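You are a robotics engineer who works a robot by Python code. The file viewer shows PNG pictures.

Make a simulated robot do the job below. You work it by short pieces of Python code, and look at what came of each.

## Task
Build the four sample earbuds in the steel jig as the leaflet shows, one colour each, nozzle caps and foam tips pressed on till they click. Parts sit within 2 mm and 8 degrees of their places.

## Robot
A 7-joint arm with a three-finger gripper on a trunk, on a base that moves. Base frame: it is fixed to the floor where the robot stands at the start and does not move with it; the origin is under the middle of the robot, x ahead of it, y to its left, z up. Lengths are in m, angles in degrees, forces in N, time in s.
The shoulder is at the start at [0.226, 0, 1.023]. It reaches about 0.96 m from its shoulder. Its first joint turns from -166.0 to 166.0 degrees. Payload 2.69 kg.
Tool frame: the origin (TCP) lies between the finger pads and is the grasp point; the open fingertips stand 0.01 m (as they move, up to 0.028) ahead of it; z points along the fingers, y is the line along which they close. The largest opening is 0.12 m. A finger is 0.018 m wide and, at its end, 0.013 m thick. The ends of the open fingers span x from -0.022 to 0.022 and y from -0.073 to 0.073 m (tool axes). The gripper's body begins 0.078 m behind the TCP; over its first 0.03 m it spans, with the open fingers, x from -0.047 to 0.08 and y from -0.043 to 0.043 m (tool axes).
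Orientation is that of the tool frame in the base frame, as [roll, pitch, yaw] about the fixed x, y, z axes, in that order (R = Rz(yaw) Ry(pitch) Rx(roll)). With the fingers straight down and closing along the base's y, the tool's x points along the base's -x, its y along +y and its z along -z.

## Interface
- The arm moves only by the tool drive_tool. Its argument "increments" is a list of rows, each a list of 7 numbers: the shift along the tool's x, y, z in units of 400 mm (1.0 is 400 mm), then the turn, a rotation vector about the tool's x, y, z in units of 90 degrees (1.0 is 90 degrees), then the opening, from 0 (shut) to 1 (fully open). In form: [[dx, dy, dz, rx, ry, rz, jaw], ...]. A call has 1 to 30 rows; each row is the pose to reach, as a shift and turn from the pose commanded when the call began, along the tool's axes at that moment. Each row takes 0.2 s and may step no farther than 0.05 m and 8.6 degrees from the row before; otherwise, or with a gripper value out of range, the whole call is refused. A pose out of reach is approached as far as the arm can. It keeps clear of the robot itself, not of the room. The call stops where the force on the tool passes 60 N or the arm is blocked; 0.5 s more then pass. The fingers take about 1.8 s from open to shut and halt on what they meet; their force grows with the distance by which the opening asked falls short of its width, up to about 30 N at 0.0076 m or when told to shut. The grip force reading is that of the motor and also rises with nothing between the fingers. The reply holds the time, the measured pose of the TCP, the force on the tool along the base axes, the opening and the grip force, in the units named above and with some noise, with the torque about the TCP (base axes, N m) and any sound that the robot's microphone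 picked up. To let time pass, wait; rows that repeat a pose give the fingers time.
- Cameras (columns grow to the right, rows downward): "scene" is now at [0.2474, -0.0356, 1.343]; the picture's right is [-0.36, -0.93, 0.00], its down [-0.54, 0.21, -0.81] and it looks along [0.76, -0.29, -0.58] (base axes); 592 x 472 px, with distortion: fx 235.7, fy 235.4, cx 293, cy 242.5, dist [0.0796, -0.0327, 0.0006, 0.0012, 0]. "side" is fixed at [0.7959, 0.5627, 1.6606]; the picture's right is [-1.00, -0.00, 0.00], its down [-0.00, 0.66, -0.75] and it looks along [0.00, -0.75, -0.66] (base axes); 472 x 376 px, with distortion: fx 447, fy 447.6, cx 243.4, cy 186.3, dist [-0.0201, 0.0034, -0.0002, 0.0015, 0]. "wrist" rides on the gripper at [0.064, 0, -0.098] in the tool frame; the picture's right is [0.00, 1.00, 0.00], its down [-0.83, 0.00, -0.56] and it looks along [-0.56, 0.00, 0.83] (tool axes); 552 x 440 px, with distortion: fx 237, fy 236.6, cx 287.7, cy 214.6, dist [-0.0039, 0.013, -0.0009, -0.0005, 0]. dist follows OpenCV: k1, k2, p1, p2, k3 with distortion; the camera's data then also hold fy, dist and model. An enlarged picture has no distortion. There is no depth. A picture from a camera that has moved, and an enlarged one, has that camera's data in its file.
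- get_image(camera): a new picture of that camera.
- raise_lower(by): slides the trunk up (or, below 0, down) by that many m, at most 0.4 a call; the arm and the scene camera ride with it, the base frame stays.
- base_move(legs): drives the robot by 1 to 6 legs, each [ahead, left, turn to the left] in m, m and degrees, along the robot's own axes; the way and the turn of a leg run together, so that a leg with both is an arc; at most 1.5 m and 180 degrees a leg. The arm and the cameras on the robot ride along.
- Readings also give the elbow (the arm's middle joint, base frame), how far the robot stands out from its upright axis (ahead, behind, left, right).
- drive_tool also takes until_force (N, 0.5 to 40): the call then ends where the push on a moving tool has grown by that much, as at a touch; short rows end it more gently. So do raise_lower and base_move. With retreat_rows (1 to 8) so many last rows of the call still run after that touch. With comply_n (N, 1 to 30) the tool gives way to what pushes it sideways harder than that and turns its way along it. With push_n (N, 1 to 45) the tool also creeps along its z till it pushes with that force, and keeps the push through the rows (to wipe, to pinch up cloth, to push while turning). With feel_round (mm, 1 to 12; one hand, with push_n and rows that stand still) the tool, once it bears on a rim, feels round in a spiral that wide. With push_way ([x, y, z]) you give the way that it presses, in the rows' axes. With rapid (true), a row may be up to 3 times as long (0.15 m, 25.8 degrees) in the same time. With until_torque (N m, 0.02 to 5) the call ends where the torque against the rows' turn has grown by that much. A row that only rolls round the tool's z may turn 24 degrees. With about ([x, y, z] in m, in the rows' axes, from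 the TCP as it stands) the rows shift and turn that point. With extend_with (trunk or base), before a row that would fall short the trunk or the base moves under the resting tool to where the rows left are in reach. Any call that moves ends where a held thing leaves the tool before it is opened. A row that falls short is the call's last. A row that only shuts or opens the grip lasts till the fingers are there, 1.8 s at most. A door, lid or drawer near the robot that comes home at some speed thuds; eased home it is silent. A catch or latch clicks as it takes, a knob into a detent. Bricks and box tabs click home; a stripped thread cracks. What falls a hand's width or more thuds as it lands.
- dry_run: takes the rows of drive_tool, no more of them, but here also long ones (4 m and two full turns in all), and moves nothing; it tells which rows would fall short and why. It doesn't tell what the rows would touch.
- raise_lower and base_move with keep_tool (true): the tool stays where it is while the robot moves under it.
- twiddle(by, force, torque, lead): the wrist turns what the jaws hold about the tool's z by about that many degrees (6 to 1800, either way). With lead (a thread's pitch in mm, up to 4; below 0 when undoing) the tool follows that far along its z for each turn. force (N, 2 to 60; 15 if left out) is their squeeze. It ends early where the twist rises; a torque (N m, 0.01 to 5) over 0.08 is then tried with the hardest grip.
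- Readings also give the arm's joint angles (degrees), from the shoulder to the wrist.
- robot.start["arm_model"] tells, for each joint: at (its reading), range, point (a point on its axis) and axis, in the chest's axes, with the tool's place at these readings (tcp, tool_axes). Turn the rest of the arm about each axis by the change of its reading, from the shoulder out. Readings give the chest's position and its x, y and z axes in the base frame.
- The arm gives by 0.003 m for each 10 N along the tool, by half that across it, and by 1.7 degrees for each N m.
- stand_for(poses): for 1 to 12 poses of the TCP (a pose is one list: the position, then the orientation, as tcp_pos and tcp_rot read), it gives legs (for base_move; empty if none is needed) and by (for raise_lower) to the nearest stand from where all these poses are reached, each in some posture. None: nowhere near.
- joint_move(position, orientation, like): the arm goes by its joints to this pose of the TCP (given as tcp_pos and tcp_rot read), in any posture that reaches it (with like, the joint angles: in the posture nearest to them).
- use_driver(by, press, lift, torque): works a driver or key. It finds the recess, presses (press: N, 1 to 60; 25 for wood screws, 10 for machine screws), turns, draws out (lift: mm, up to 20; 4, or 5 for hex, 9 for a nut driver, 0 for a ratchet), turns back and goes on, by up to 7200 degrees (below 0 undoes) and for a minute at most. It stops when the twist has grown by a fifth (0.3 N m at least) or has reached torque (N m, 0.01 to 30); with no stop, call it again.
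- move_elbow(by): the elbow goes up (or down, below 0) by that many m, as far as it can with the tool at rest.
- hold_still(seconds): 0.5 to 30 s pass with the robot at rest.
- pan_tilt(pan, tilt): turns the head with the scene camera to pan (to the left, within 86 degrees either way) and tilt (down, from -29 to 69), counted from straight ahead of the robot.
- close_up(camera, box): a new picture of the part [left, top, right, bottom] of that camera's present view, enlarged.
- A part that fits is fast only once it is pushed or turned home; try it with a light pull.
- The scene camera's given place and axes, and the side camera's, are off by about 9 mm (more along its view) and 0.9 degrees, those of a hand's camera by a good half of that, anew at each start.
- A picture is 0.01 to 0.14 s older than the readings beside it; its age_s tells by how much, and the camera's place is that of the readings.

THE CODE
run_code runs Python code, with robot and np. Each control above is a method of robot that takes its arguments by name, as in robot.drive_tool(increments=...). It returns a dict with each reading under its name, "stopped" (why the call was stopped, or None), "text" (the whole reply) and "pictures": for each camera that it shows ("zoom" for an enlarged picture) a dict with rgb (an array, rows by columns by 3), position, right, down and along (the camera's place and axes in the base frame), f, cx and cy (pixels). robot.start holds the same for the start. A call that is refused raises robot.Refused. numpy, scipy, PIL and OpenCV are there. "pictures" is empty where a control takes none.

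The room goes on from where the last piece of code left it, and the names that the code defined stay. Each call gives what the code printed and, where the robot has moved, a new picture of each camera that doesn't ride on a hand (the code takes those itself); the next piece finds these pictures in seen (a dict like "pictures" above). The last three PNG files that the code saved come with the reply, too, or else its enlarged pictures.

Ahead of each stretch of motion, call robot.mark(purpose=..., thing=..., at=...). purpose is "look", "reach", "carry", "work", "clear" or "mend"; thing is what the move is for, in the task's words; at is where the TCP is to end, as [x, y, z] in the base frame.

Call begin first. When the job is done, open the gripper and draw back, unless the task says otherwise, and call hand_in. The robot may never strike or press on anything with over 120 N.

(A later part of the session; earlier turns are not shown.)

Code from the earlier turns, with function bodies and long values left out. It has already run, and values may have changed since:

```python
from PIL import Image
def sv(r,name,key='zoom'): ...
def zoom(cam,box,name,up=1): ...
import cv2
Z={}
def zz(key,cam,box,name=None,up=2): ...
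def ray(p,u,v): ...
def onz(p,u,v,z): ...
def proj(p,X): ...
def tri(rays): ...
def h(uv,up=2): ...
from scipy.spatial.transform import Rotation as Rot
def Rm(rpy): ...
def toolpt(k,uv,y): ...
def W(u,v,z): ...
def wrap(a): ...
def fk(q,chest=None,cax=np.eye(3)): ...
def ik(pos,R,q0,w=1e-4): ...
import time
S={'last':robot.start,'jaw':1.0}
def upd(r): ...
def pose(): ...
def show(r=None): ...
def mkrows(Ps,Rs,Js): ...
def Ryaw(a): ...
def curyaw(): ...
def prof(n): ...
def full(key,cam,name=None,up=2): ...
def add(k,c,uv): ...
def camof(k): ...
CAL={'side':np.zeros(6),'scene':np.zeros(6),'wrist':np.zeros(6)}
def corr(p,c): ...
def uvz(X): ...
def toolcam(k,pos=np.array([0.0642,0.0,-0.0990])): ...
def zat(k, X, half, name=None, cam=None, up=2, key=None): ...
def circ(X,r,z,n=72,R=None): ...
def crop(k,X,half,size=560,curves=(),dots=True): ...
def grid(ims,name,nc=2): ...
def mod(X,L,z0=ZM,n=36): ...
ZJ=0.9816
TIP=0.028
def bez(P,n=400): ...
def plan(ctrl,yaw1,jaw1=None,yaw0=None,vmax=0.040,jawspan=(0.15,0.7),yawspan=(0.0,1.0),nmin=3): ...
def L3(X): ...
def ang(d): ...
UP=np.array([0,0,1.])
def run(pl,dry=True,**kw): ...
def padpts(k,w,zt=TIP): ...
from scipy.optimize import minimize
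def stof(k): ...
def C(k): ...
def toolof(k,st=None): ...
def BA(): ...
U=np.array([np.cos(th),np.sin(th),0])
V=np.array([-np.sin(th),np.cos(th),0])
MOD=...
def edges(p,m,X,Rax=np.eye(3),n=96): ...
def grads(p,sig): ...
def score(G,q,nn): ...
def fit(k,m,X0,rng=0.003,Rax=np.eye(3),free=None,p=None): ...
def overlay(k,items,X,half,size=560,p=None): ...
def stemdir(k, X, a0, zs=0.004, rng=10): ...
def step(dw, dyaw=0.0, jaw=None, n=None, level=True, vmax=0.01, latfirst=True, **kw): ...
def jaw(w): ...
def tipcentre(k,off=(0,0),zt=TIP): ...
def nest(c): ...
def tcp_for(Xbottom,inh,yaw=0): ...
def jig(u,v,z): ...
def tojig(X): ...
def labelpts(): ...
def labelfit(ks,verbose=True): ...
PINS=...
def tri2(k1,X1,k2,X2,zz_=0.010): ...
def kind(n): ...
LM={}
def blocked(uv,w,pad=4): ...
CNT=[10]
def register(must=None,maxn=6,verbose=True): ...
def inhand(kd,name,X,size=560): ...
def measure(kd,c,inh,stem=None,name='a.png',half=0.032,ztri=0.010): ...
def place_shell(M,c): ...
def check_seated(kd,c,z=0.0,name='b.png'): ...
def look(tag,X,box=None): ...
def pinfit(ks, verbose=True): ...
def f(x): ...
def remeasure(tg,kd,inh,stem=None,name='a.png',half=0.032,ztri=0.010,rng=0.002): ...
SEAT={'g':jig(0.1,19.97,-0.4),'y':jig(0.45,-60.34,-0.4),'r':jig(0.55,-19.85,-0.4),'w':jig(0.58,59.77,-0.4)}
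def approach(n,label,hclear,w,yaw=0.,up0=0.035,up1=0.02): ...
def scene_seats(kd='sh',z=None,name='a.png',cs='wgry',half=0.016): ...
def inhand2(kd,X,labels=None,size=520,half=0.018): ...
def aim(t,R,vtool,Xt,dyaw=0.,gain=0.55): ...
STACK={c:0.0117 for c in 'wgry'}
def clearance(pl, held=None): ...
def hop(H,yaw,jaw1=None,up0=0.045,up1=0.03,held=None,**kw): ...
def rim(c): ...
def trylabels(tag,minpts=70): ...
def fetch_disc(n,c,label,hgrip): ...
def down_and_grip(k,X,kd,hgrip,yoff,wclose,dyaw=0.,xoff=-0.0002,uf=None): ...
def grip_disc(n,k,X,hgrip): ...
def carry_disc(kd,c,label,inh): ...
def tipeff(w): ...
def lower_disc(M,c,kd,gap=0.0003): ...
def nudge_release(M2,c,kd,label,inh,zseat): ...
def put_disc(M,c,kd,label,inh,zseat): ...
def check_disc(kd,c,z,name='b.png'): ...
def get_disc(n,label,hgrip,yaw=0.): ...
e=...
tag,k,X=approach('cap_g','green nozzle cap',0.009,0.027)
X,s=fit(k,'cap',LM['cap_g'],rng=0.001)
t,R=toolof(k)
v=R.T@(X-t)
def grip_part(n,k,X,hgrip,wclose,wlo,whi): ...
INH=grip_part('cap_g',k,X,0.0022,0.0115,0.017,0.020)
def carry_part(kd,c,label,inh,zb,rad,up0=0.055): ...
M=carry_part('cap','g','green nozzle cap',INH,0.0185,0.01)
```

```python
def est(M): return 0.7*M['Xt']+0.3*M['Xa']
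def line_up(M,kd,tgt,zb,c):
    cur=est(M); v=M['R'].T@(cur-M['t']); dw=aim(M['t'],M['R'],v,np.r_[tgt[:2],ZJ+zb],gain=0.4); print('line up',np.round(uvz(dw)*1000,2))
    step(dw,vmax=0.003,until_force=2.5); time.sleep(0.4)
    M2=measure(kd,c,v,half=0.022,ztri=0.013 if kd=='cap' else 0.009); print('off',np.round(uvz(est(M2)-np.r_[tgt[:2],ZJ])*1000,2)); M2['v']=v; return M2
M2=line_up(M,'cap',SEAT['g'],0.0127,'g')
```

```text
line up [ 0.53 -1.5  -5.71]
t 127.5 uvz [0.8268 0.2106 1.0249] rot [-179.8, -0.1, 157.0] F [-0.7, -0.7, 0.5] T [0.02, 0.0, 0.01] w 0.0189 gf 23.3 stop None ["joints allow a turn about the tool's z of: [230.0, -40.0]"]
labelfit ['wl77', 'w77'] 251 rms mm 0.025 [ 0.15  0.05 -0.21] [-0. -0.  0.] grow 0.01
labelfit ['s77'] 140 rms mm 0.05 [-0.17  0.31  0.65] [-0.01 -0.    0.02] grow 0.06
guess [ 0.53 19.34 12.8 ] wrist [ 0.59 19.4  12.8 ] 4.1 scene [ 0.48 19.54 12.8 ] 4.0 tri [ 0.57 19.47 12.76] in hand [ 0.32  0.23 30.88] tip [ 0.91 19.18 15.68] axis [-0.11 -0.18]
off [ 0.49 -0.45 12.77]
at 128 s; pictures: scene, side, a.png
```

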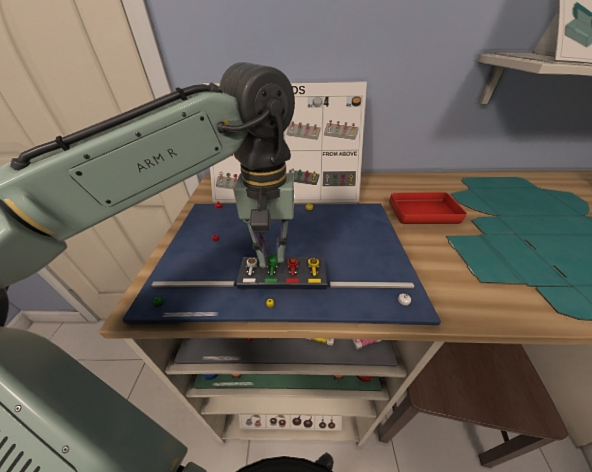

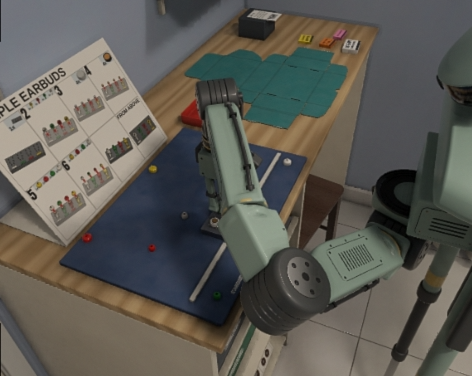

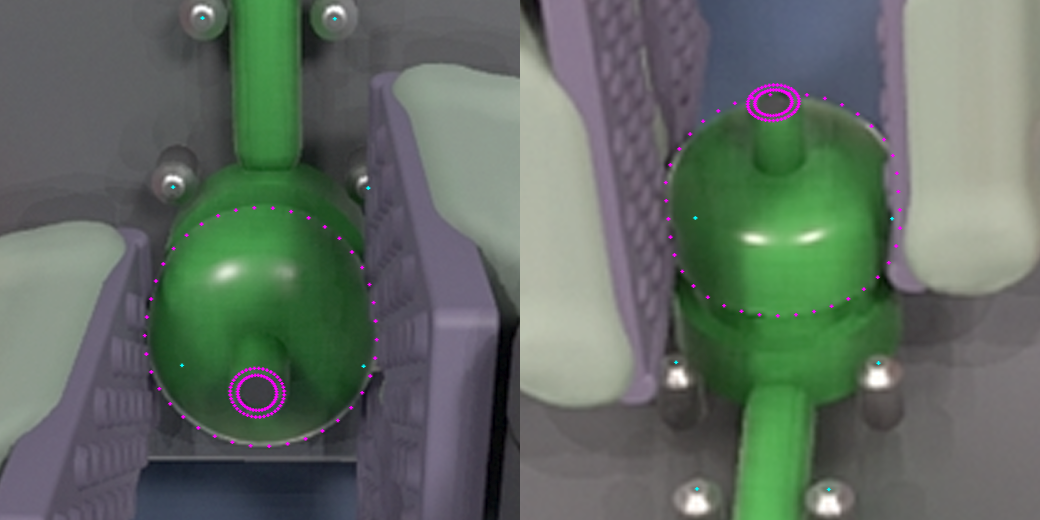

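```python
def press(lat,depth,F,dz=0.001,**kw):
    p0,R0=pose(); n=int(np.ceil(depth/dz)); Ps=[p0+np.r_[lat[:2],-min(depth,(0.5+i)*dz)] for i in range(n+1)]
    r=upd(robot.drive_tool(increments=mkrows(Ps,[R0]*len(Ps),[S['jaw']]*len(Ps)),until_force=F,**kw)); show(r); time.sleep(0.3); return r
robot.mark(purpose='work',thing='green nozzle cap',at=L3(pose()[0]-UP*0.004))
e=est(M2)-SEAT['g']
r=press(-0.5*e,0.008,8)
M3=measure('cap','g',M2['v'],half=0.022,ztri=0.013)
```

```text
t 129.8 uvz [0.826  0.2103 1.0204] rot [-179.9, -0.1, 157.0] F [-0.3, 1.2, 0.7] T [0.01, -0.02, 0.01] w 0.0189 gf 22.8 stop stopped in row 9: the force on the tool changed by as much as was asked; the commanded pose now lies on the row's line, as far along as the tool got ["joints allow a turn about the tool's z of: [230.0, -40.0]", 'heard: snap', "stopped in row 9: the force on the tool changed by as much as was asked; the commanded pose now lies on the row's line, as far along as the tool got"]
labelfit ['wl78', 'w78'] 246 rms mm 0.028 [ 0.13 -0.56 -1.04] [ 0.    0.01 -0.09] grow 0.01
labelfit ['s78'] 140 rms mm 0.055 [-0.12  0.25  0.65] [-0.01  0.    0.02] grow 0.07
guess [ 0.28 19.47  9.09] wrist [ 0.34 19.51  9.09] 4.0 scene [ 0.28 19.74  9.09] 3.7 tri [ 0.23 19.62  9.2 ] in hand [ 0.32  0.22 30.88] tip [ 0.66 19.29 11.96] axis [ 0.01 -0.1 ]
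at 130 s; pictures: scene, side, a.png
```

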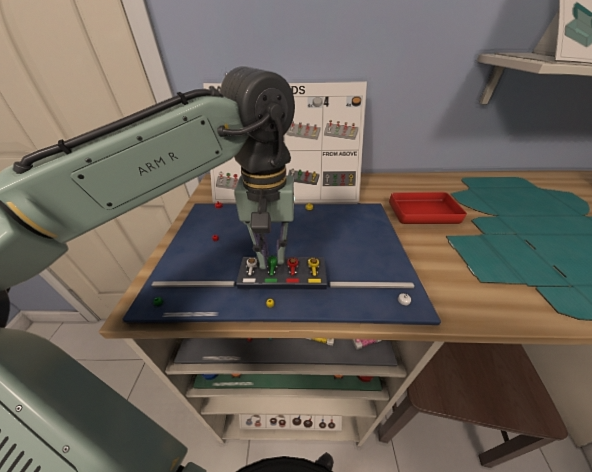

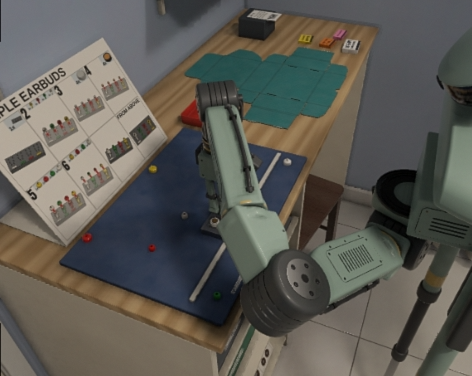

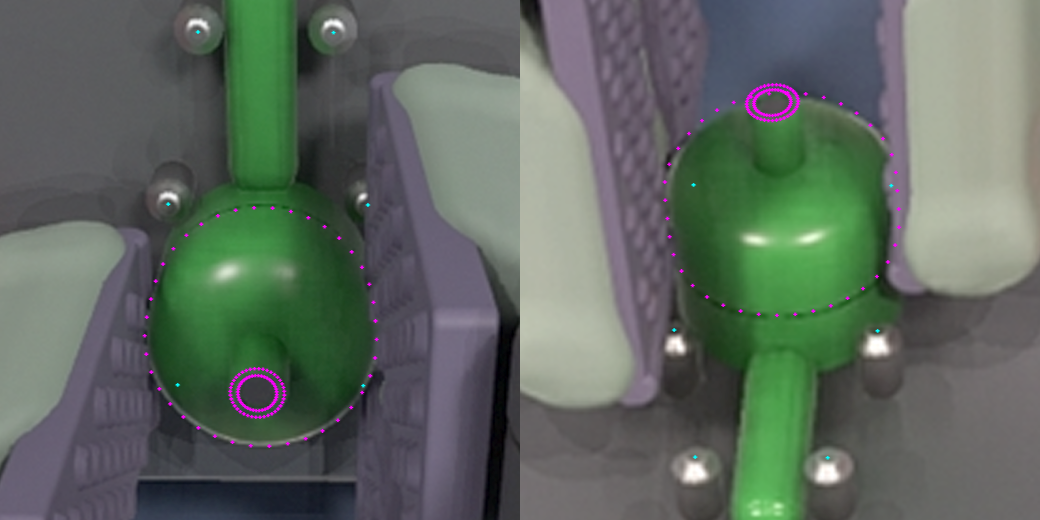

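```python
def stem_end(k,c,z0):
    # height of the stem's end, from the scene camera
    p=C(k); G=grads(p,0.9); best=(-1,0); b=SEAT[c]
    for dz in np.arange(-0.001,0.0045,0.0001):
        for dv in (-0.0006,-0.0003,0,0.0003,0.0006):
            Cc=b-U*0.0272+V*dv+UP*(z0+dz); d=Cc-p['position']; d/=np.linalg.norm(d); e1=np.cross(d,V); e1/=np.linalg.norm(e1); e1*=np.sign(-e1@U); e2=np.cross(d,e1)
            a=np.linspace(-1.3,1.3,15)[:,None]; q=proj(p,Cc+0.0029*(np.cos(a)*e1+np.sin(a)*e2)); nn=q-proj(p,Cc); nn/=np.linalg.norm(nn,axis=1)[:,None]
            s=score(G,q,nn)
            if s>best[0]: best=(s,dz)
    return best[1]
def pull_test(c,tg0,lift=0.002,name='a.png'):
    z0=stem_end('s'+tg0,c,0.004)
    step(UP*lift,n=2,latfirst=False); time.sleep(0.3)
    CNT[0]+=1; k='sp%d'%CNT[0]; zat('s2',nest(c)+UP*0.012,0.03,key=k); labelfit(k,verbose=False); z1=stem_end(k,c,0.004)
    print('stem end rose by',round((z1-z0)*1000,2),'mm')
    grid([overlay(kk,[PINS],nest(c)-U*0.006+UP*0.012,0.026,size=420) for kk in ('s'+tg0,k)],name)
    return z1-z0
rose=pull_test('g',M3['tg'])
```

```text
t 130.4 uvz [0.8271 0.2104 1.0218] rot [-179.8, -0.1, 157.0] F [0.2, -0.7, -0.9] T [0.03, 0.0, 0.02] w 0.0189 gf 22.7 stop None ["joints allow a turn about the tool's z of: [230.0, -40.0]"]
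stem end rose by -2.6 mm
at 130 s; pictures: scene, side, a.png
```

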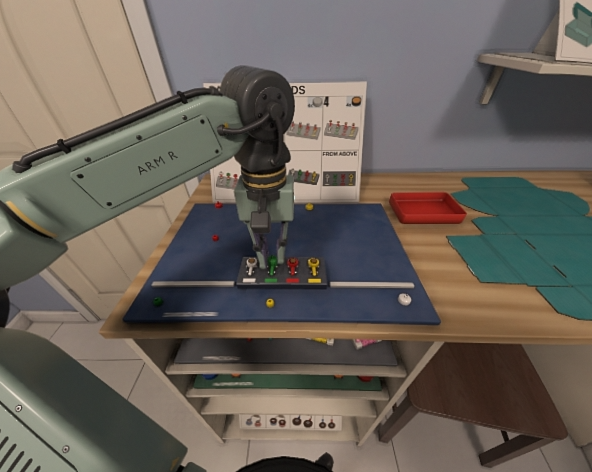

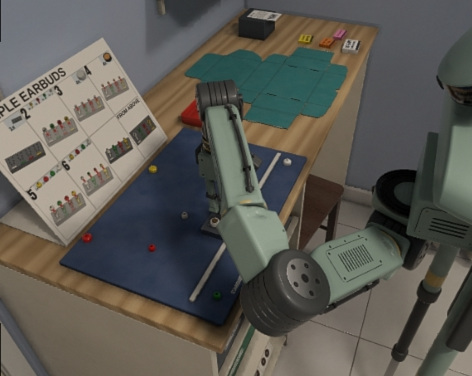

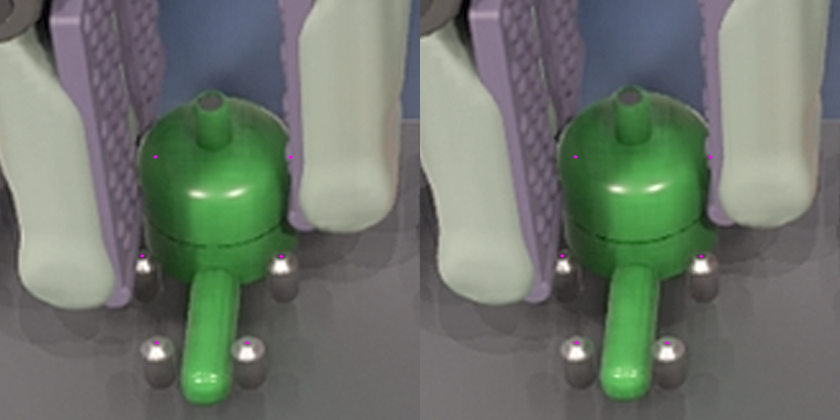

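```python
def shift_between(k0,k1,X,half=0.0035):
    a=crop(k0,X,0.012,size=480).astype(np.float32); b=crop(k1,X,0.012,size=480).astype(np.float32); hw=int(half/0.012*240)
    T=a[240-hw:240+hw,240-hw:240+hw]; res=cv2.matchTemplate(b,T,cv2.TM_SQDIFF); y,x=np.unravel_index(res.argmin(),res.shape)
    p=C(k0); d=X-p['position']; sc=np.linalg.norm(proj(p,X+UP*0.001)-proj(p,X))/(0.001*p['f']/(d@p['along']))
    return round(-(y+hw-240)*0.05/sc,2)
def rises(k0,k1,c,ztop):
    return shift_between(k0,k1,SEAT[c]-U*0.028+UP*0.005,0.003),shift_between(k0,k1,np.r_[SEAT[c][:2],ZJ+ztop],0.003)
print('stem, nozzle rose by',rises('s'+M3['tg'],'sp%d'%CNT[0],'g',0.0245))
def set_down(depth=0.003,F=4): return press(np.zeros(3),depth,F,dz=0.001)
set_down()
robot.mark(purpose='clear',thing='green nozzle cap',at=L3(pose()[0]+UP*0.02))
jaw(0.026); time.sleep(0.4)
CAPS={}
def check_cap(c):
    Xa,Xb,Xt=check_seated('cap',c,0.009); CAPS[c]=0.5*(Xa+Xt); STACK[c]=0.025; LM.pop('sh_'+c,None); LM['cap_on'+c]=np.r_[CAPS[c][:2],ZJ+0.009]
check_cap('g')
```

```text
stem, nozzle rose by (np.float64(0.82), np.float64(0.83))
t 131.4 uvz [0.8264 0.2105 1.0213] rot [-179.9, 0.0, 157.0] F [-0.3, 0.8, 3.1] T [-0.01, -0.01, 0.02] w 0.0189 gf 22.8 stop None ["joints allow a turn about the tool's z of: [230.0, -40.0]"]
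t 132.2 uvz [0.8264 0.2113 1.019 ] rot [-179.9, -0.1, 157.0] F [-0.3, 0.4, -0.4] T [0.0, 0.0, -0.02] w 0.0261 gf 0.0 stop None ['mean force: [0.01, 0.24, 1.71]', "joints allow a turn about the tool's z of: [230.0, -40.0]"]
labelfit ['wl80', 'w80'] 245 rms mm 0.028 [ 0.34 -0.57 -0.27] [ 0.   -0.    0.04] grow 0.01
labelfit ['s80'] 144 rms mm 0.067 [-0.01  0.1   0.16] [-0.01 -0.   -0.01] grow 0.07
seated: wrist [ 0.25 19.56  9.  ] 4.6 scene [ 0.52 19.65  9.  ] 4.7 tri [ 0.01 19.57  9.5 ]
at 132 s; pictures: scene, side, b.png
```

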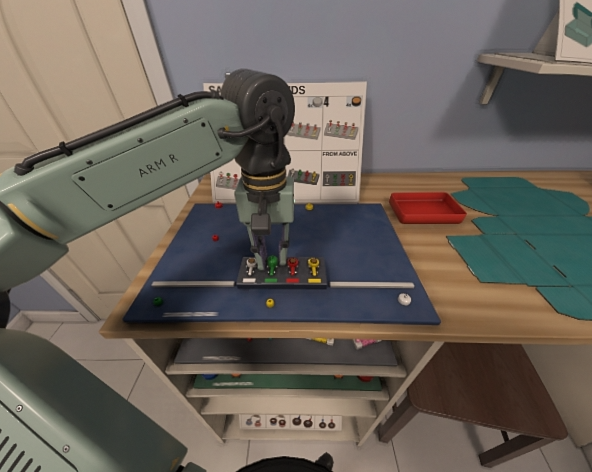

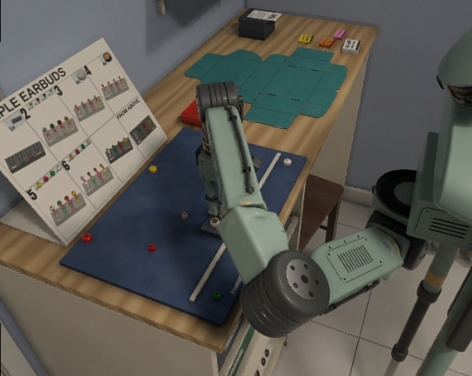

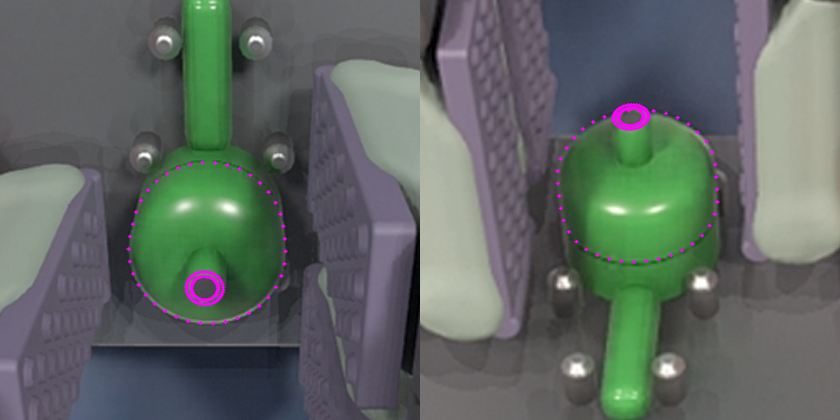

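```python
def get_part(n,label,hgrip,wopen,wclose,wlo,whi,yaw=0.,hclear=0.009,up0=0.045):
    kd=kind(n); tag,k,X=approach(n,label,hclear,wopen,yaw=yaw,up0=up0)
    trylabels(tag); X,s=fit(k,kd,LM[n],rng=0.0012); t,R=toolof(k); v=R.T@(X-t); print('in tool',np.round(v*1000,2),round(s,1))
    grid([overlay(k,[(kd,X)],X+UP*.007,0.016,size=400)],'c.png',1)
    assert np.abs(v[:2]).max()<0.006 and s>3.3
    return grip_part(n,k,X,hgrip,wclose,wlo,whi)
INH=get_part('cap_r','red nozzle cap',0.0022,0.027,0.0115,0.017,0.020)
M=carry_part('cap','r','red nozzle cap',INH,0.0185,0.01)
M2=line_up(M,'cap',SEAT['r'],0.0127,'r')
```

```text
rows 13 clear 7.1 ('g', 2) extra 0.008
t 135.3 uvz [1.0602 0.3785 1.0185] rot [179.8, 0.1, 156.9] F [-0.2, -0.4, 0.0] T [-0.01, -0.02, 0.01] w 0.0272 gf 0.0 stop None ["joints allow a turn about the tool's z of: [180.0, -160.0]"]
register [('cap_r', 5.9)] res mm [0.01 0.  ] shift uvz [0.3  1.04 0.11] vs reading [0.46 0.63 0.35] rot [-0.  0.  0.]
in tool [-0.69  0.27 53.25] [-47.1, 107.1, 79.0, 55.1, -98.2, -108.5, -9.6]
in tool [-0.69  0.27 53.25] 5.9
descend [  0.51  -0.06 -23.05] tilt [-0.04  0.04  0.  ]
t 136.8 uvz [1.0608 0.3788 0.9971] rot [179.8, 0.2, 156.9] F [0.3, 0.5, -1.0] T [0.01, -0.01, -0.01] w 0.0272 gf 0.1 stop None ["joints allow a turn about the tool's z of: [180.0, -160.0]"]
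t 137.9 uvz [1.0607 0.3789 0.9971] rot [179.8, 0.2, 156.9] F [0.2, 0.1, 0.0] T [-0.05, -0.02, -0.04] w 0.0182 gf 23.5 stop None ['mean force: [-0.01, 0.18, 0.12]', "joints allow a turn about the tool's z of: [180.0, -160.0]"]
in hand [ 0.16  0.04 30.12] 4.6
rows 14 clear 6.6 ('g', 12) extra 0.025
t 141.2 uvz [0.8281 0.1713 1.0307] rot [-179.9, -0.2, 157.5] F [0.3, -0.9, 0.5] T [0.03, 0.02, 0.01] w 0.0182 gf 23.0 stop None ["joints allow a turn about the tool's z of: [240.0, -50.0]"]
labelfit ['wl83', 'w83'] 252 rms mm 0.022 [-0.5   0.93 -0.35] [-0.    0.01 -0.02] grow 0.0
labelfit ['s83'] 137 rms mm 0.066 [0.   0.13 0.29] [-0.01 -0.   -0.01] grow 0.08
guess [  1.85 -20.7   18.49] wrist [  2.12 -20.92  18.49] 4.7 scene [  1.71 -20.85  18.49] 5.4 tri [  2.46 -20.89  17.78] in hand [-0.11 -0.19 30.12] tip [  2.02 -20.72  20.61] axis [-0.27 -0.27]
line up [-1.93  1.24 -5.3 ]
t 142.1 uvz [0.8268 0.1722 1.0259] rot [-179.8, -0.2, 157.4] F [-0.7, 0.2, -1.3] T [0.03, -0.01, 0.01] w 0.0182 gf 23.8 stop None ["joints allow a turn about the tool's z of: [240.0, -50.0]"]
labelfit ['wl84', 'w84'] 249 rms mm 0.023 [ 1.07  0.7  -0.78] [-0.    0.02 -0.02] grow 0.01
labelfit ['s84'] 137 rms mm 0.065 [-0.05  0.15  0.19] [-0.01 -0.   -0.01] grow 0.07
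guess [  0.76 -19.54  13.66] wrist [  0.72 -19.6   13.66] 4.3 scene [  0.69 -19.52  13.66] 5.0 tri [  0.72 -19.56  13.64] in hand [-0.31 -0.23 30.62] tip [  0.41 -19.36  16.27] axis [-0.14 -0.26]
off [ 0.24  0.03 13.64]
at 142 s; pictures: scene, side, c.png, b.png, a.png
```

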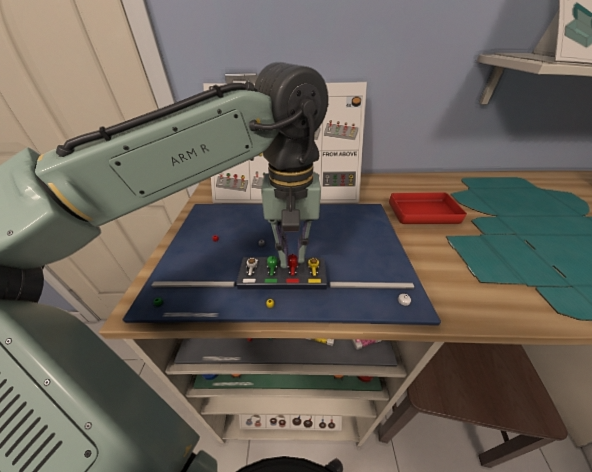

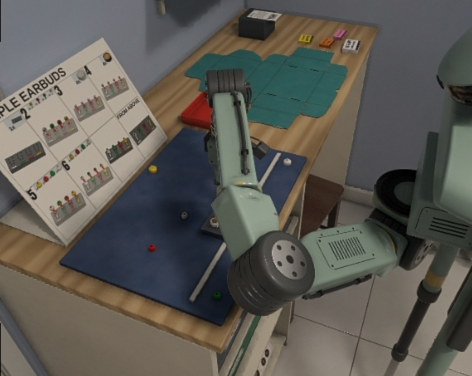

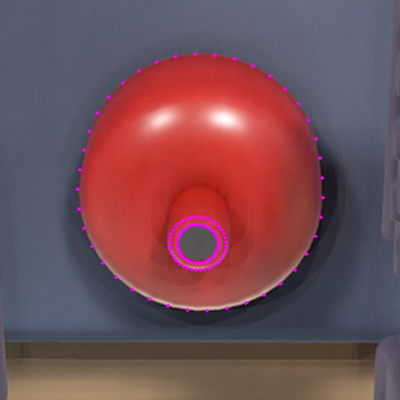

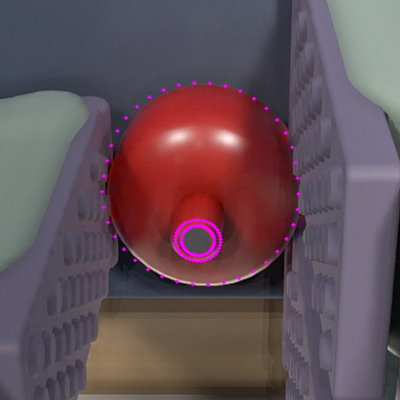

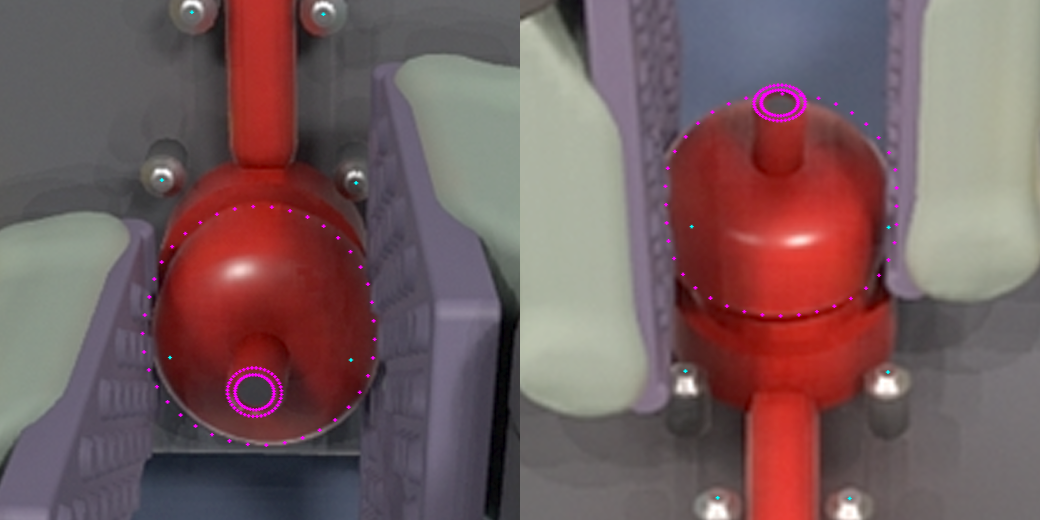

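```python
def fit5(tg,kd,X0,name='a.png',half=0.018):
    m=MOD[kd]; top=m['top']/1000; ks=['wz'+tg,'s'+tg]
    if ks[0] not in Z: zat('wf'+tg,X0+UP*top/2,0.015,key=ks[0])
    Ps=[C(k) for k in ks]; Gs=[grads(p,1.3 if i==0 else 0.9) for i,p in enumerate(Ps)]
    def unpack(x):
        Rx=Rot.from_rotvec(np.radians(x[3]*4*U+x[4]*4*V)).as_matrix(); T=X0+UP*top+(x[0]*U+x[1]*V+x[2]*UP)/1000; return T-Rx[:,2]*top,Rx
    def f(x):
        X,Rx=unpack(x); s=0
        for p,G in zip(Ps,Gs):
            q,nn=edges(p,dict(c=m['c'][:1]),X,Rx,n=48); s+=0.6*score(G,q,nn)
            q,nn=edges(p,dict(c=[],s=m['s']),X,Rx,n=128); s+=score(G,q,nn)
        return -s
    best=None
    for a in (-1,0,1):
        for b in (-1,0,1):
            x0=np.array([0,0,0,a,b],float); r=minimize(f,x0,method='Nelder-Mead',options=dict(initial_simplex=np.vstack([x0,x0+0.2*np.eye(5)]),xatol=0.02,fatol=1e-3,maxfev=250))
            if best is None or r.fun<best.fun: best=r
    X,Rx=unpack(best.x); print('fit5 bottom',tojig(X),'top',tojig(X+Rx[:,2]*top),'lean u,v deg',np.round(np.degrees(uvz(Rx[:,2])[:2]),1),round(-best.fun,2),'upright',round(-f(np.zeros(5)),2))
    grid([overlay(k,[(kd,X,Rx)],X+UP*top/2,half,size=520) for k in ks],name); return X,Rx
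Xf,Rf=fit5(M2['tg'],'cap',est(M2))
```

```text
fit5 bottom [  0.75 -18.61  13.56] top [  0.85 -19.53  29.33] lean u,v deg [ 0.4 -3.3] 15.09 upright 13.57
at 142 s; pictures: a.png
```

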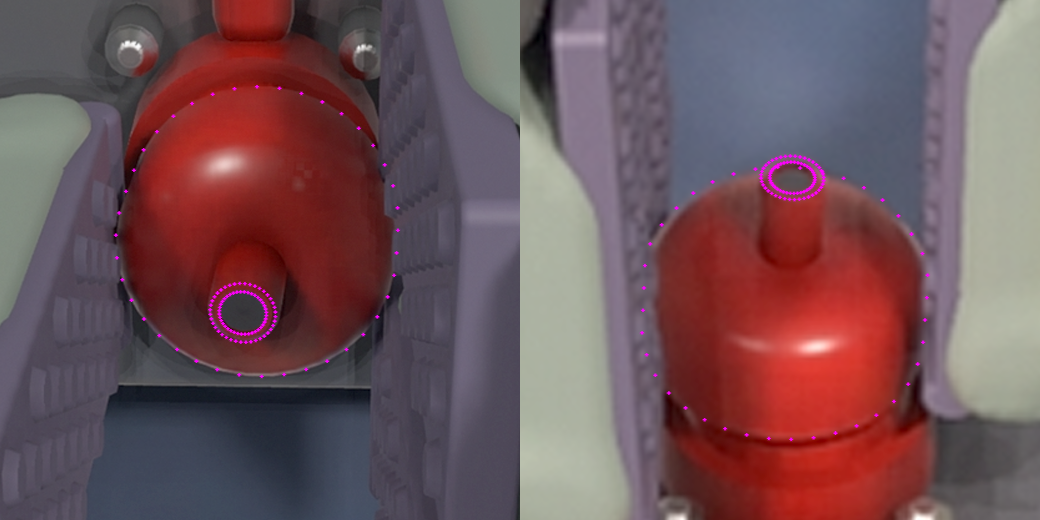

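```python
def upright(M,Xf,Rf,tgt,zb,kd,c,gain=0.9):
    t,R=M['t'],M['R']; v=R.T@(Xf-t); rv=gain*np.cross(Rf[:,2],UP); S['tiltfix']=rv; Rn=Rot.from_rotvec(rv).as_matrix()@R
    dw=np.r_[tgt[:2],ZJ+zb]-Rn@v-t; print('upright',np.round(np.degrees(uvz(rv)),1),np.round(uvz(dw)*1000,2))
    step(dw,n=3,latfirst=False,until_force=2.5); time.sleep(0.4)
    CNT[0]+=1; tg=str(CNT[0]); look(tg,nest(c)+UP*0.016); t,R2=toolof('w'+tg); Xg=t+R2@v; ax=R2@R.T@Rf[:,2]; top=MOD[kd]['top']/1000
    Xf2,Rf2=fit5(tg,kd,Xg+ax*top-UP*top); print('off',np.round(uvz(Xf2-np.r_[tgt[:2],ZJ])*1000,2))
    return dict(tg=tg,t=t,R=R2,v=v,Xa=Xf2,Xt=Xf2),Xf2,Rf2
M2,Xf,Rf=upright(M2,Xf,Rf,SEAT['r'],0.0130,'cap','r')
```

```text
upright [-3.  -0.3  0. ] [-0.44  0.62 -0.57]
t 143.2 uvz [0.8253 0.1727 1.0248] rot [-177.2, 0.3, 157.5] F [-0.4, -0.2, 0.0] T [0.0, -0.02, 0.0] w 0.0182 gf 22.8 stop None ["joints allow a turn about the tool's z of: [240.0, -50.0]"]
labelfit ['wl85', 'w85'] 252 rms mm 0.021 [ 0.93  0.72 -0.49] [-0.   -0.01  0.08] grow 0.01
labelfit ['s85'] 137 rms mm 0.042 [-0.01  0.18  0.27] [-0.01  0.    0.02] grow 0.06
fit5 bottom [  0.08 -19.68  13.18] top [  0.1  -19.85  28.98] lean u,v deg [ 0.1 -0.6] 14.99 upright 14.73
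off [-0.4  -0.08 13.18]
at 143 s; pictures: scene, side, a.png
```

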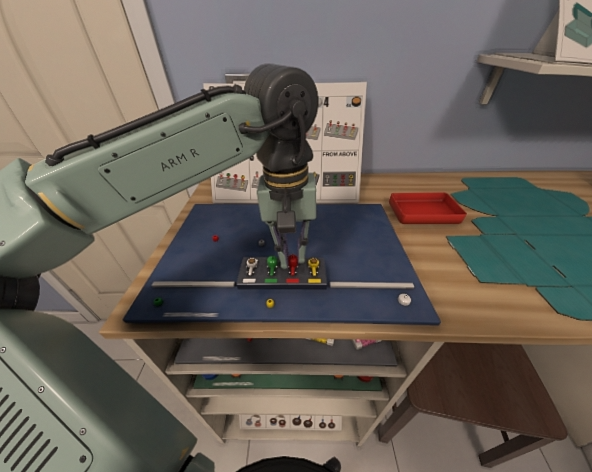

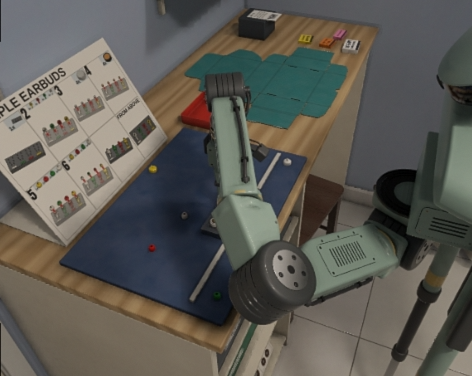

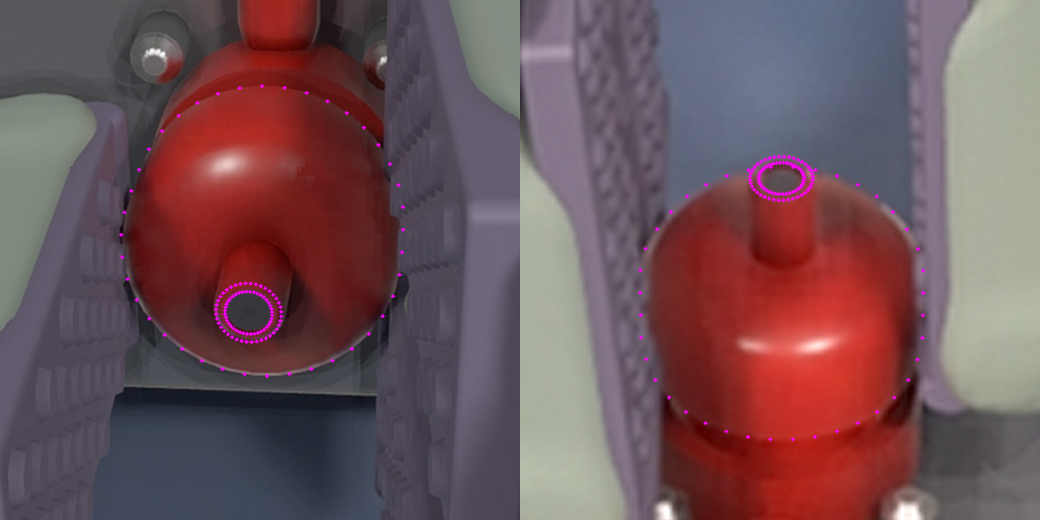

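```python
def press_part(M2,kd,c,label,tgt,depth,F):
    robot.mark(purpose='work',thing=label,at=L3(pose()[0]-UP*0.004))
    e=est(M2)-tgt; r=press(-0.5*e,depth,F); snap='heard' in r['text']
    CNT[0]+=1; tg=str(CNT[0]); look(tg,nest(c)+UP*0.016); t,R=toolof('w'+tg); Xg=t+R@M2['v']
    Xf,Rf=fit5(tg,kd,Xg); print('tip',tojig(t+R@[0,0,TIP]),'snap',snap); return snap,tg,Xf,Rf
snap,tg,Xf,Rf=press_part(M2,'cap','r','red nozzle cap',SEAT['r'],0.009,9)
```

```text
t 145.8 uvz [0.8253 0.1739 1.0203] rot [-177.2, 0.3, 157.5] F [0.1, -0.1, 1.3] T [-0.03, 0.02, -0.05] w 0.0182 gf 22.7 stop stopped in row 10: the force on the tool changed by as much as was asked; the commanded pose now lies on the row's line, as far along as the tool got ["joints allow a turn about the tool's z of: [240.0, -50.0]", 'heard: snap', "stopped in row 10: the force on the tool changed by as much as was asked; the commanded pose now lies on the row's line, as far along as the tool got"]
labelfit ['wl86', 'w86'] 250 rms mm 0.021 [ 1.18 -0.21 -1.25] [ 0.   -0.01  0.03] grow 0.01
labelfit ['s86'] 137 rms mm 0.062 [-0.03  0.13  0.3 ] [-0.01  0.    0.01] grow 0.08
fit5 bottom [  0.13 -19.34   9.26] top [  0.08 -19.48  25.06] lean u,v deg [-0.2 -0.5] 13.61 upright 12.71
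tip [ -0.2  -19.92  11.86] snap True
at 146 s; pictures: scene, side, a.png
```

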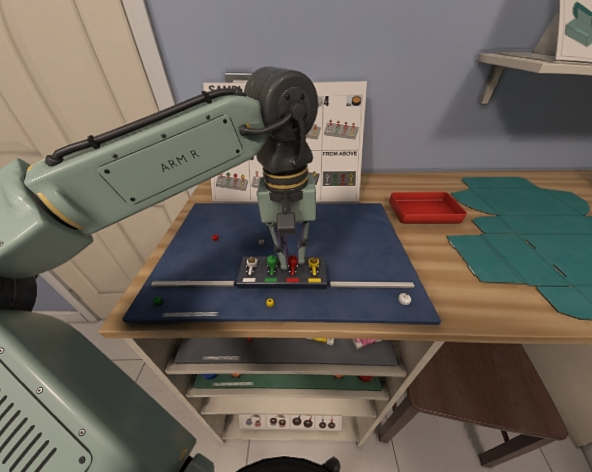

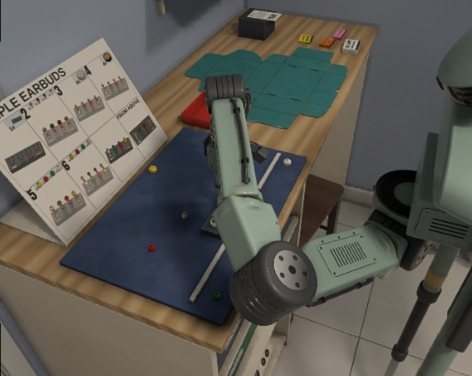

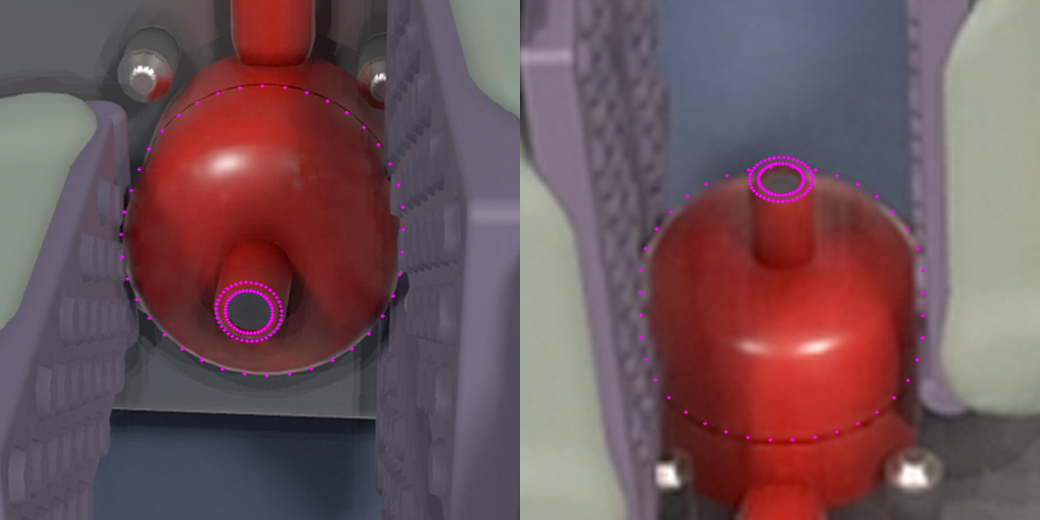

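```python
def pull_and_release(c,tg0,label,ztop,wopen,lift=0.0028):
    step(UP*lift,n=2,latfirst=False); time.sleep(0.3)
    CNT[0]+=1; k='sp%d'%CNT[0]; zat('s2',nest(c)+UP*0.016,0.03,key=k); labelfit(k,verbose=False)
    a,b=rises('s'+tg0,k,c,ztop); print('stem, top rose by',a,b)
    grid([overlay(kk,[PINS],nest(c)-U*0.006+UP*0.014,0.028,size=420) for kk in ('s'+tg0,k)],'a.png')
    if not(b>0.5 and abs(a-b)<0.45): print('NOT RELEASED'); return False
    press(np.zeros(3),lift-0.0002,3,dz=0.0013)
    robot.mark(purpose='clear',thing=label,at=L3(pose()[0]+UP*0.02))
    jaw(wopen); time.sleep(0.4); return True
if pull_and_release('r',tg,'red nozzle cap',0.0245,0.025): check_cap('r')
```

```text
t 146.3 uvz [0.8254 0.173  1.0216] rot [-177.2, 0.3, 157.5] F [0.0, 0.5, -0.1] T [0.0, 0.0, 0.0] w 0.0182 gf 23.2 stop None ["joints allow a turn about the tool's z of: [240.0, -50.0]"]
stem, top rose by 0.98 1.19
t 147.3 uvz [0.8255 0.1718 1.0211] rot [-177.2, 0.3, 157.5] F [-0.5, 0.4, 1.0] T [0.0, 0.03, -0.03] w 0.0182 gf 22.9 stop None ["joints allow a turn about the tool's z of: [240.0, -50.0]"]
t 147.9 uvz [0.8245 0.1729 1.0197] rot [-177.2, 0.2, 157.5] F [-0.9, 0.0, -0.9] T [0.0, 0.01, -0.02] w 0.025 gf 0.1 stop None ['mean force: [-0.57, 0.02, 0.88]', "joints allow a turn about the tool's z of: [240.0, -50.0]"]
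labelfit ['wl88', 'w88'] 248 rms mm 0.024 [ 0.76  1.47 -0.88] [-0.   -0.01  0.05] grow 0.01
labelfit ['s88'] 137 rms mm 0.051 [-0.06  0.15  0.26] [-0.01 -0.   -0.01] grow 0.07
seated: wrist [  0.48 -19.61   9.  ] 5.0 scene [  0.8  -19.58   9.  ] 5.0 tri [  0.2  -19.58   9.58]
at 148 s; pictures: scene, side, a.png, b.png
```

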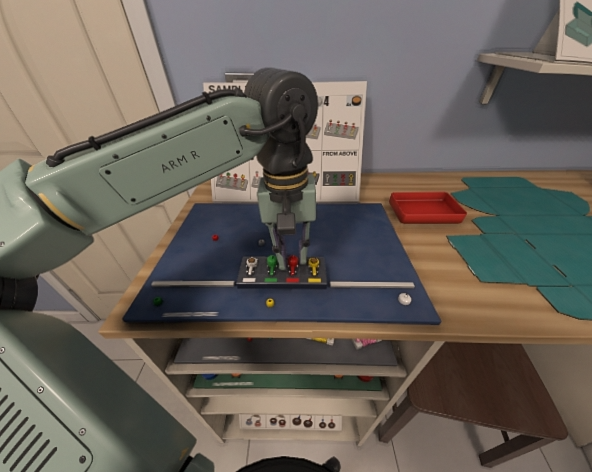

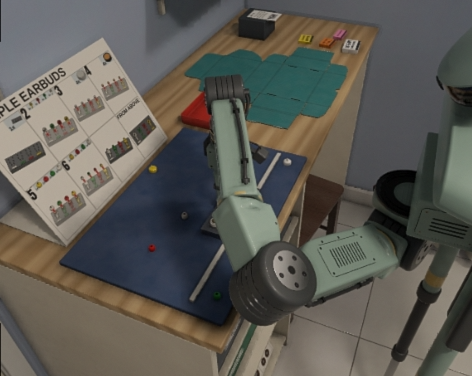

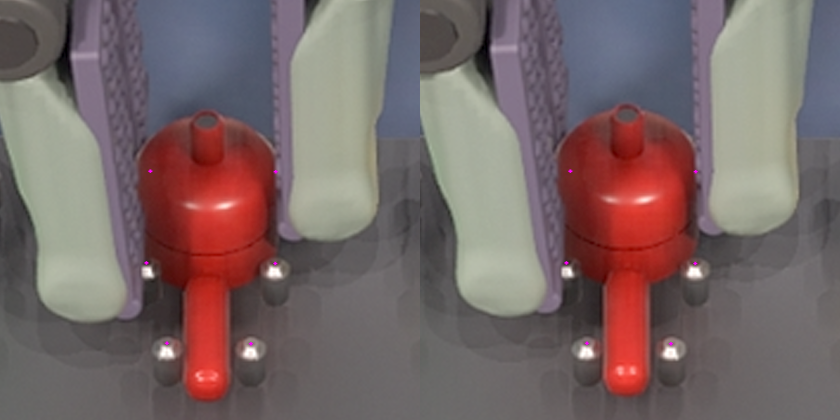

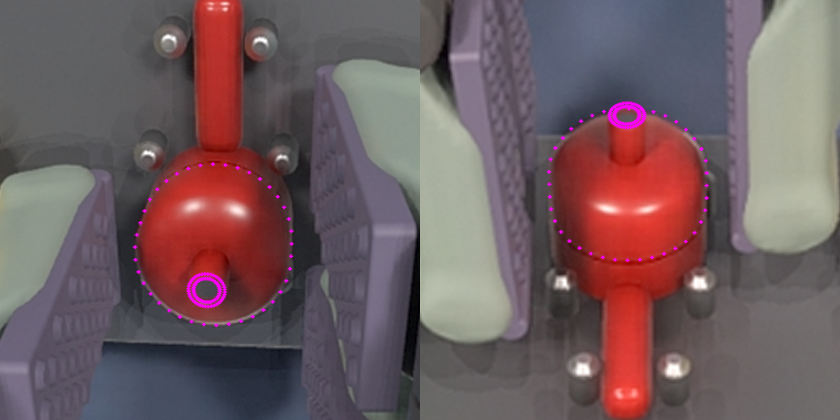

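```python
def line_up5(M,kd,c,tgt,zb):
    Xf,Rf=fit5(M['tg'],kd,est(M)); lean=np.degrees(np.linalg.norm(Rf[:2,2]))
    t,R=M['t'],M['R']; v=R.T@(Xf-t); rv=(0.85 if lean>1.2 else 0.0)*np.cross(Rf[:,2],UP); S['tiltfix']=rv; Rn=Rot.from_rotvec(rv).as_matrix()@R
    assert lean<7
    dw=np.r_[tgt[:2],ZJ+zb]-Rn@v-t; print('line up',np.round(np.degrees(uvz(rv)),1),np.round(uvz(dw)*1000,2))
    step(dw,n=3,until_force=2.5); time.sleep(0.4)
    CNT[0]+=1; tg=str(CNT[0]); look(tg,nest(c)+UP*(zb+0.004)); t,R2=toolof('w'+tg); Xg=t+R2@v; ax=R2@R.T@Rf[:,2]; top=MOD[kd]['top']/1000
    Xf2,Rf2=fit5(tg,kd,Xg+ax*top-UP*top); print('off',np.round(uvz(Xf2-np.r_[tgt[:2],ZJ])*1000,2))
    return dict(tg=tg,t=t,R=R2,v=v,Xa=Xf2,Xt=Xf2,Rf=Rf2)
INH=get_part('cap_y','yellow nozzle cap',0.0020,0.025,0.0130,0.017,0.020)
M=carry_part('cap','y','yellow nozzle cap',INH,0.0185,0.01)
M2=line_up5(M,'cap','y',SEAT['y'],0.0130)
```

```text
rows 10 clear 6.8 ('r', 1) extra 0
t 150.5 uvz [1.0551 0.1306 1.0204] rot [-179.7, 0.2, 157.0] F [-0.6, 0.2, 0.0] T [0.03, 0.06, 0.01] w 0.025 gf 0.1 stop None ["joints allow a turn about the tool's z of: [210.0, -130.0]"]
register [('cap_y', 6.4)] res mm [ 0.01 -0.01] shift uvz [-1.2   1.17 -0.61] vs reading [-0.86  0.67 -2.12] rot [0. 0. 0.]
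in tool [ 0.75  0.28 52.68] [-32.0, 110.3, 81.3, 68.8, -106.6, -104.7, -39.3]
in tool [ 0.75  0.28 52.68] 6.0
descend [ -0.89  -0.3  -22.68] tilt [ 0.15 -0.02  0.  ]
t 152.0 uvz [1.0525 0.1293 0.9967] rot [-179.8, 0.0, 157.0] F [0.6, -0.5, -0.3] T [-0.04, -0.01, -0.01] w 0.025 gf 0.2 stop None ["joints allow a turn about the tool's z of: [210.0, -130.0]"]
t 153.1 uvz [1.0525 0.1294 0.9966] rot [-179.8, 0.0, 157.0] F [-0.9, -0.1, 0.5] T [0.01, 0.0, 0.0] w 0.0185 gf 17.5 stop None ['mean force: [0.01, 0.12, 0.29]', "joints allow a turn about the tool's z of: [210.0, -130.0]"]
in hand [-0.28  0.53 31.03] 5.5
rows 10 clear 8.0 ('y', 9) extra 0
t 155.5 uvz [0.8258 0.1341 1.0319] rot [-179.9, 0.1, 157.0] F [-0.8, 0.4, -0.9] T [0.01, -0.01, 0.01] w 0.0185 gf 17.3 stop None ["joints allow a turn about the tool's z of: [240.0, -110.0]"]
labelfit ['wl91', 'w91'] 216 rms mm 0.021 [0.44 0.21 0.79] [-0.   -0.03  0.04] grow 0.01
labelfit ['s91'] 102 rms mm 0.07 [0.02 0.1  0.22] [-0.01 -0.   -0.03] grow 0.08
guess [  1.5  -57.79  19.93] wrist [  1.45 -57.88  19.93] 5.8 scene [  1.36 -57.85  19.93] 5.9 tri [  1.53 -57.88  19.77] in hand [-0.23  0.45 31.03] tip [  1.2  -58.32  22.96] axis [ 0.26 -0.09]
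fit5 bottom [  1.56 -57.95  19.79] top [  1.56 -57.8   35.59] lean u,v deg [0.  0.6] 19.27 upright 18.81
line up [0. 0. 0.] [-0.96 -2.2  -6.79]
t 156.6 uvz [0.8251 0.1296 1.024 ] rot [-180.0, 0.2, 156.9] F [0.0, 0.1, -0.4] T [-0.01, 0.0, 0.02] w 0.0185 gf 17.5 stop None ["joints allow a turn about the tool's z of: [240.0, -110.0]"]
labelfit ['wl92', 'w92'] 209 rms mm 0.02 [ 1.23 -0.39 -0.49] [ 0.   -0.02  0.1 ] grow 0.01
labelfit ['s92'] 102 rms mm 0.039 [0.02 0.11 0.22] [-0.  0. -0.] grow 0.06
fit5 bottom [  0.86 -61.41  12.15] top [  0.85 -61.25  27.95] lean u,v deg [-0.   0.6] 17.06 upright 16.58
off [ 0.26 -1.26 12.15]
at 157 s; pictures: scene, side, c.png, b.png, a.png
```

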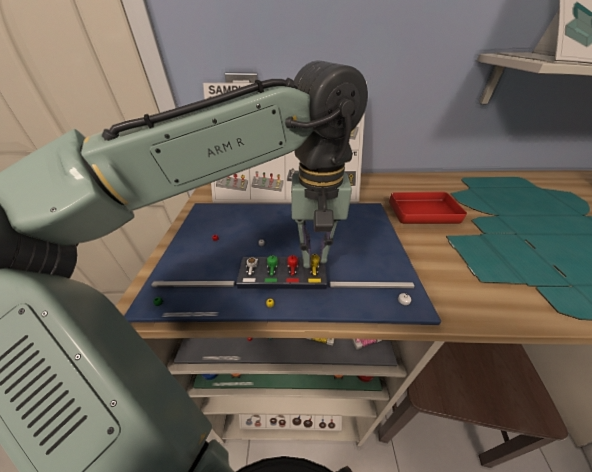

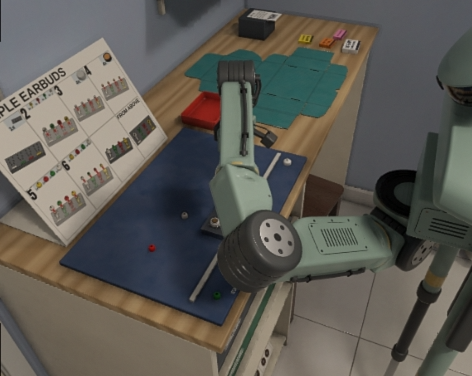

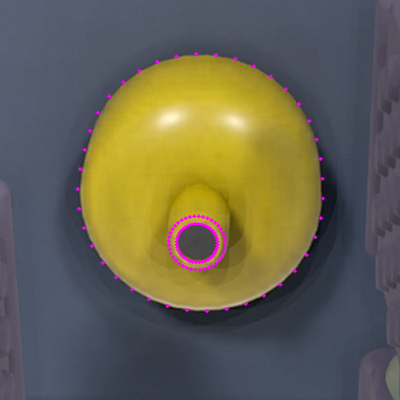

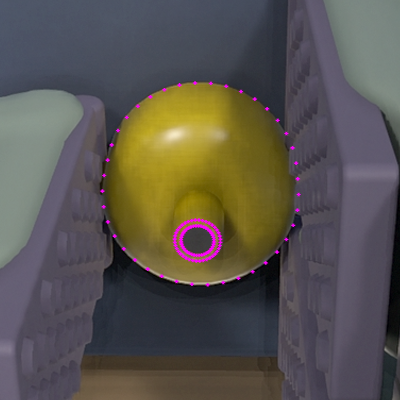

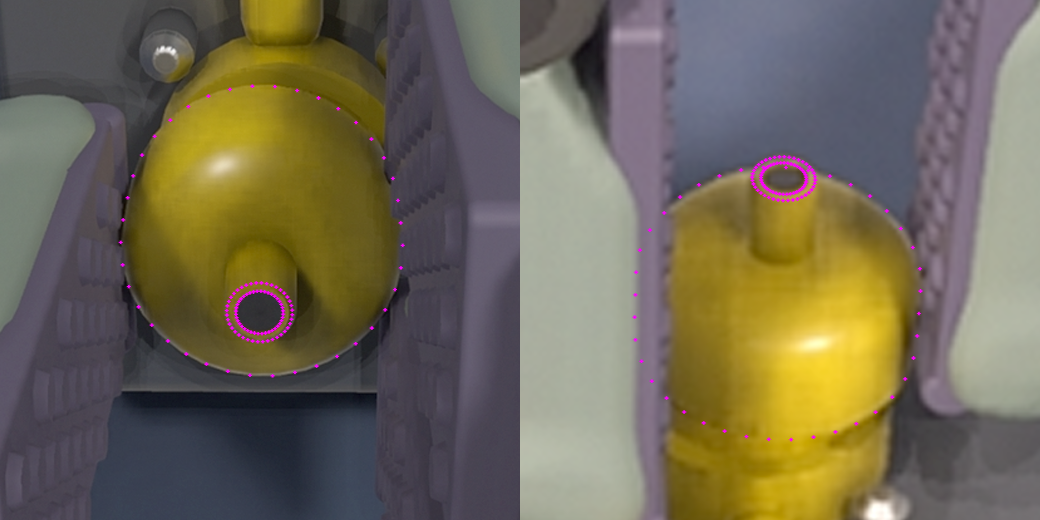

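```python
def nudge5(M2,kd,c,tgt,gain=0.55,dz=0.):
    e=est(M2)-tgt; step(np.r_[-gain*e[:2],dz],n=1,until_force=2.5); time.sleep(0.4)
    CNT[0]+=1; tg=str(CNT[0]); look(tg,nest(c)+UP*0.018); t,R2=toolof('w'+tg); Xg=t+R2@M2['v']; top=MOD[kd]['top']/1000
    Xf2,Rf2=fit5(tg,kd,Xg+M2['Rf'][:,2]*top-UP*top); print('off',np.round(uvz(Xf2-np.r_[tgt[:2],ZJ])*1000,2))
    return dict(tg=tg,t=t,R=R2,v=M2['v'],Xa=Xf2,Xt=Xf2,Rf=Rf2)
M2=nudge5(M2,'cap','y',SEAT['y'])
if np.linalg.norm((est(M2)-SEAT['y'])[:2])<0.0007:
    snap,tg,Xf,Rf=press_part(M2,'cap','y','yellow nozzle cap',SEAT['y'],0.0085,9)
```

```text
t 157.1 uvz [0.8262 0.1303 1.0246] rot [-179.9, 0.2, 157.0] F [-0.1, -0.1, 0.0] T [-0.01, 0.04, 0.0] w 0.0185 gf 17.8 stop None ["joints allow a turn about the tool's z of: [240.0, -110.0]"]
labelfit ['wl93', 'w93'] 211 rms mm 0.021 [ 0.68 -0.26 -1.5 ] [ 0.    0.02 -0.03] grow 0.01
labelfit ['s93'] 102 rms mm 0.055 [0.04 0.1  0.21] [-0.  0. -0.] grow 0.07
fit5 bottom [  0.87 -60.44  12.24] top [  0.85 -60.26  28.04] lean u,v deg [-0.1  0.6] 17.74 upright 16.98
off [ 0.27 -0.29 12.24]
t 159.5 uvz [0.8267 0.1311 1.0209] rot [-180.0, 0.2, 157.0] F [-0.2, -0.2, 1.7] T [0.04, 0.02, 0.0] w 0.0185 gf 17.4 stop stopped in row 9: the force on the tool changed by as much as was asked; the commanded pose now lies on the row's line, as far along as the tool got ["joints allow a turn about the tool's z of: [240.0, -110.0]", 'heard: snap', "stopped in row 9: the force on the tool changed by as much as was asked; the commanded pose now lies on the row's line, as far along as the tool got"]
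labelfit ['wl94', 'w94'] 207 rms mm 0.021 [ 0.47  0.86 -1.04] [-0.    0.02 -0.03] grow 0.01
labelfit ['s94'] 102 rms mm 0.045 [-0.01  0.13  0.18] [-0.01 -0.    0.  ] grow 0.06
fit5 bottom [  0.76 -60.24   8.39] top [  0.82 -60.13  24.19] lean u,v deg [0.2 0.4] 16.68 upright 15.63
tip [  0.13 -60.59  12.05] snap True
at 159 s; pictures: scene, side, a.png
```

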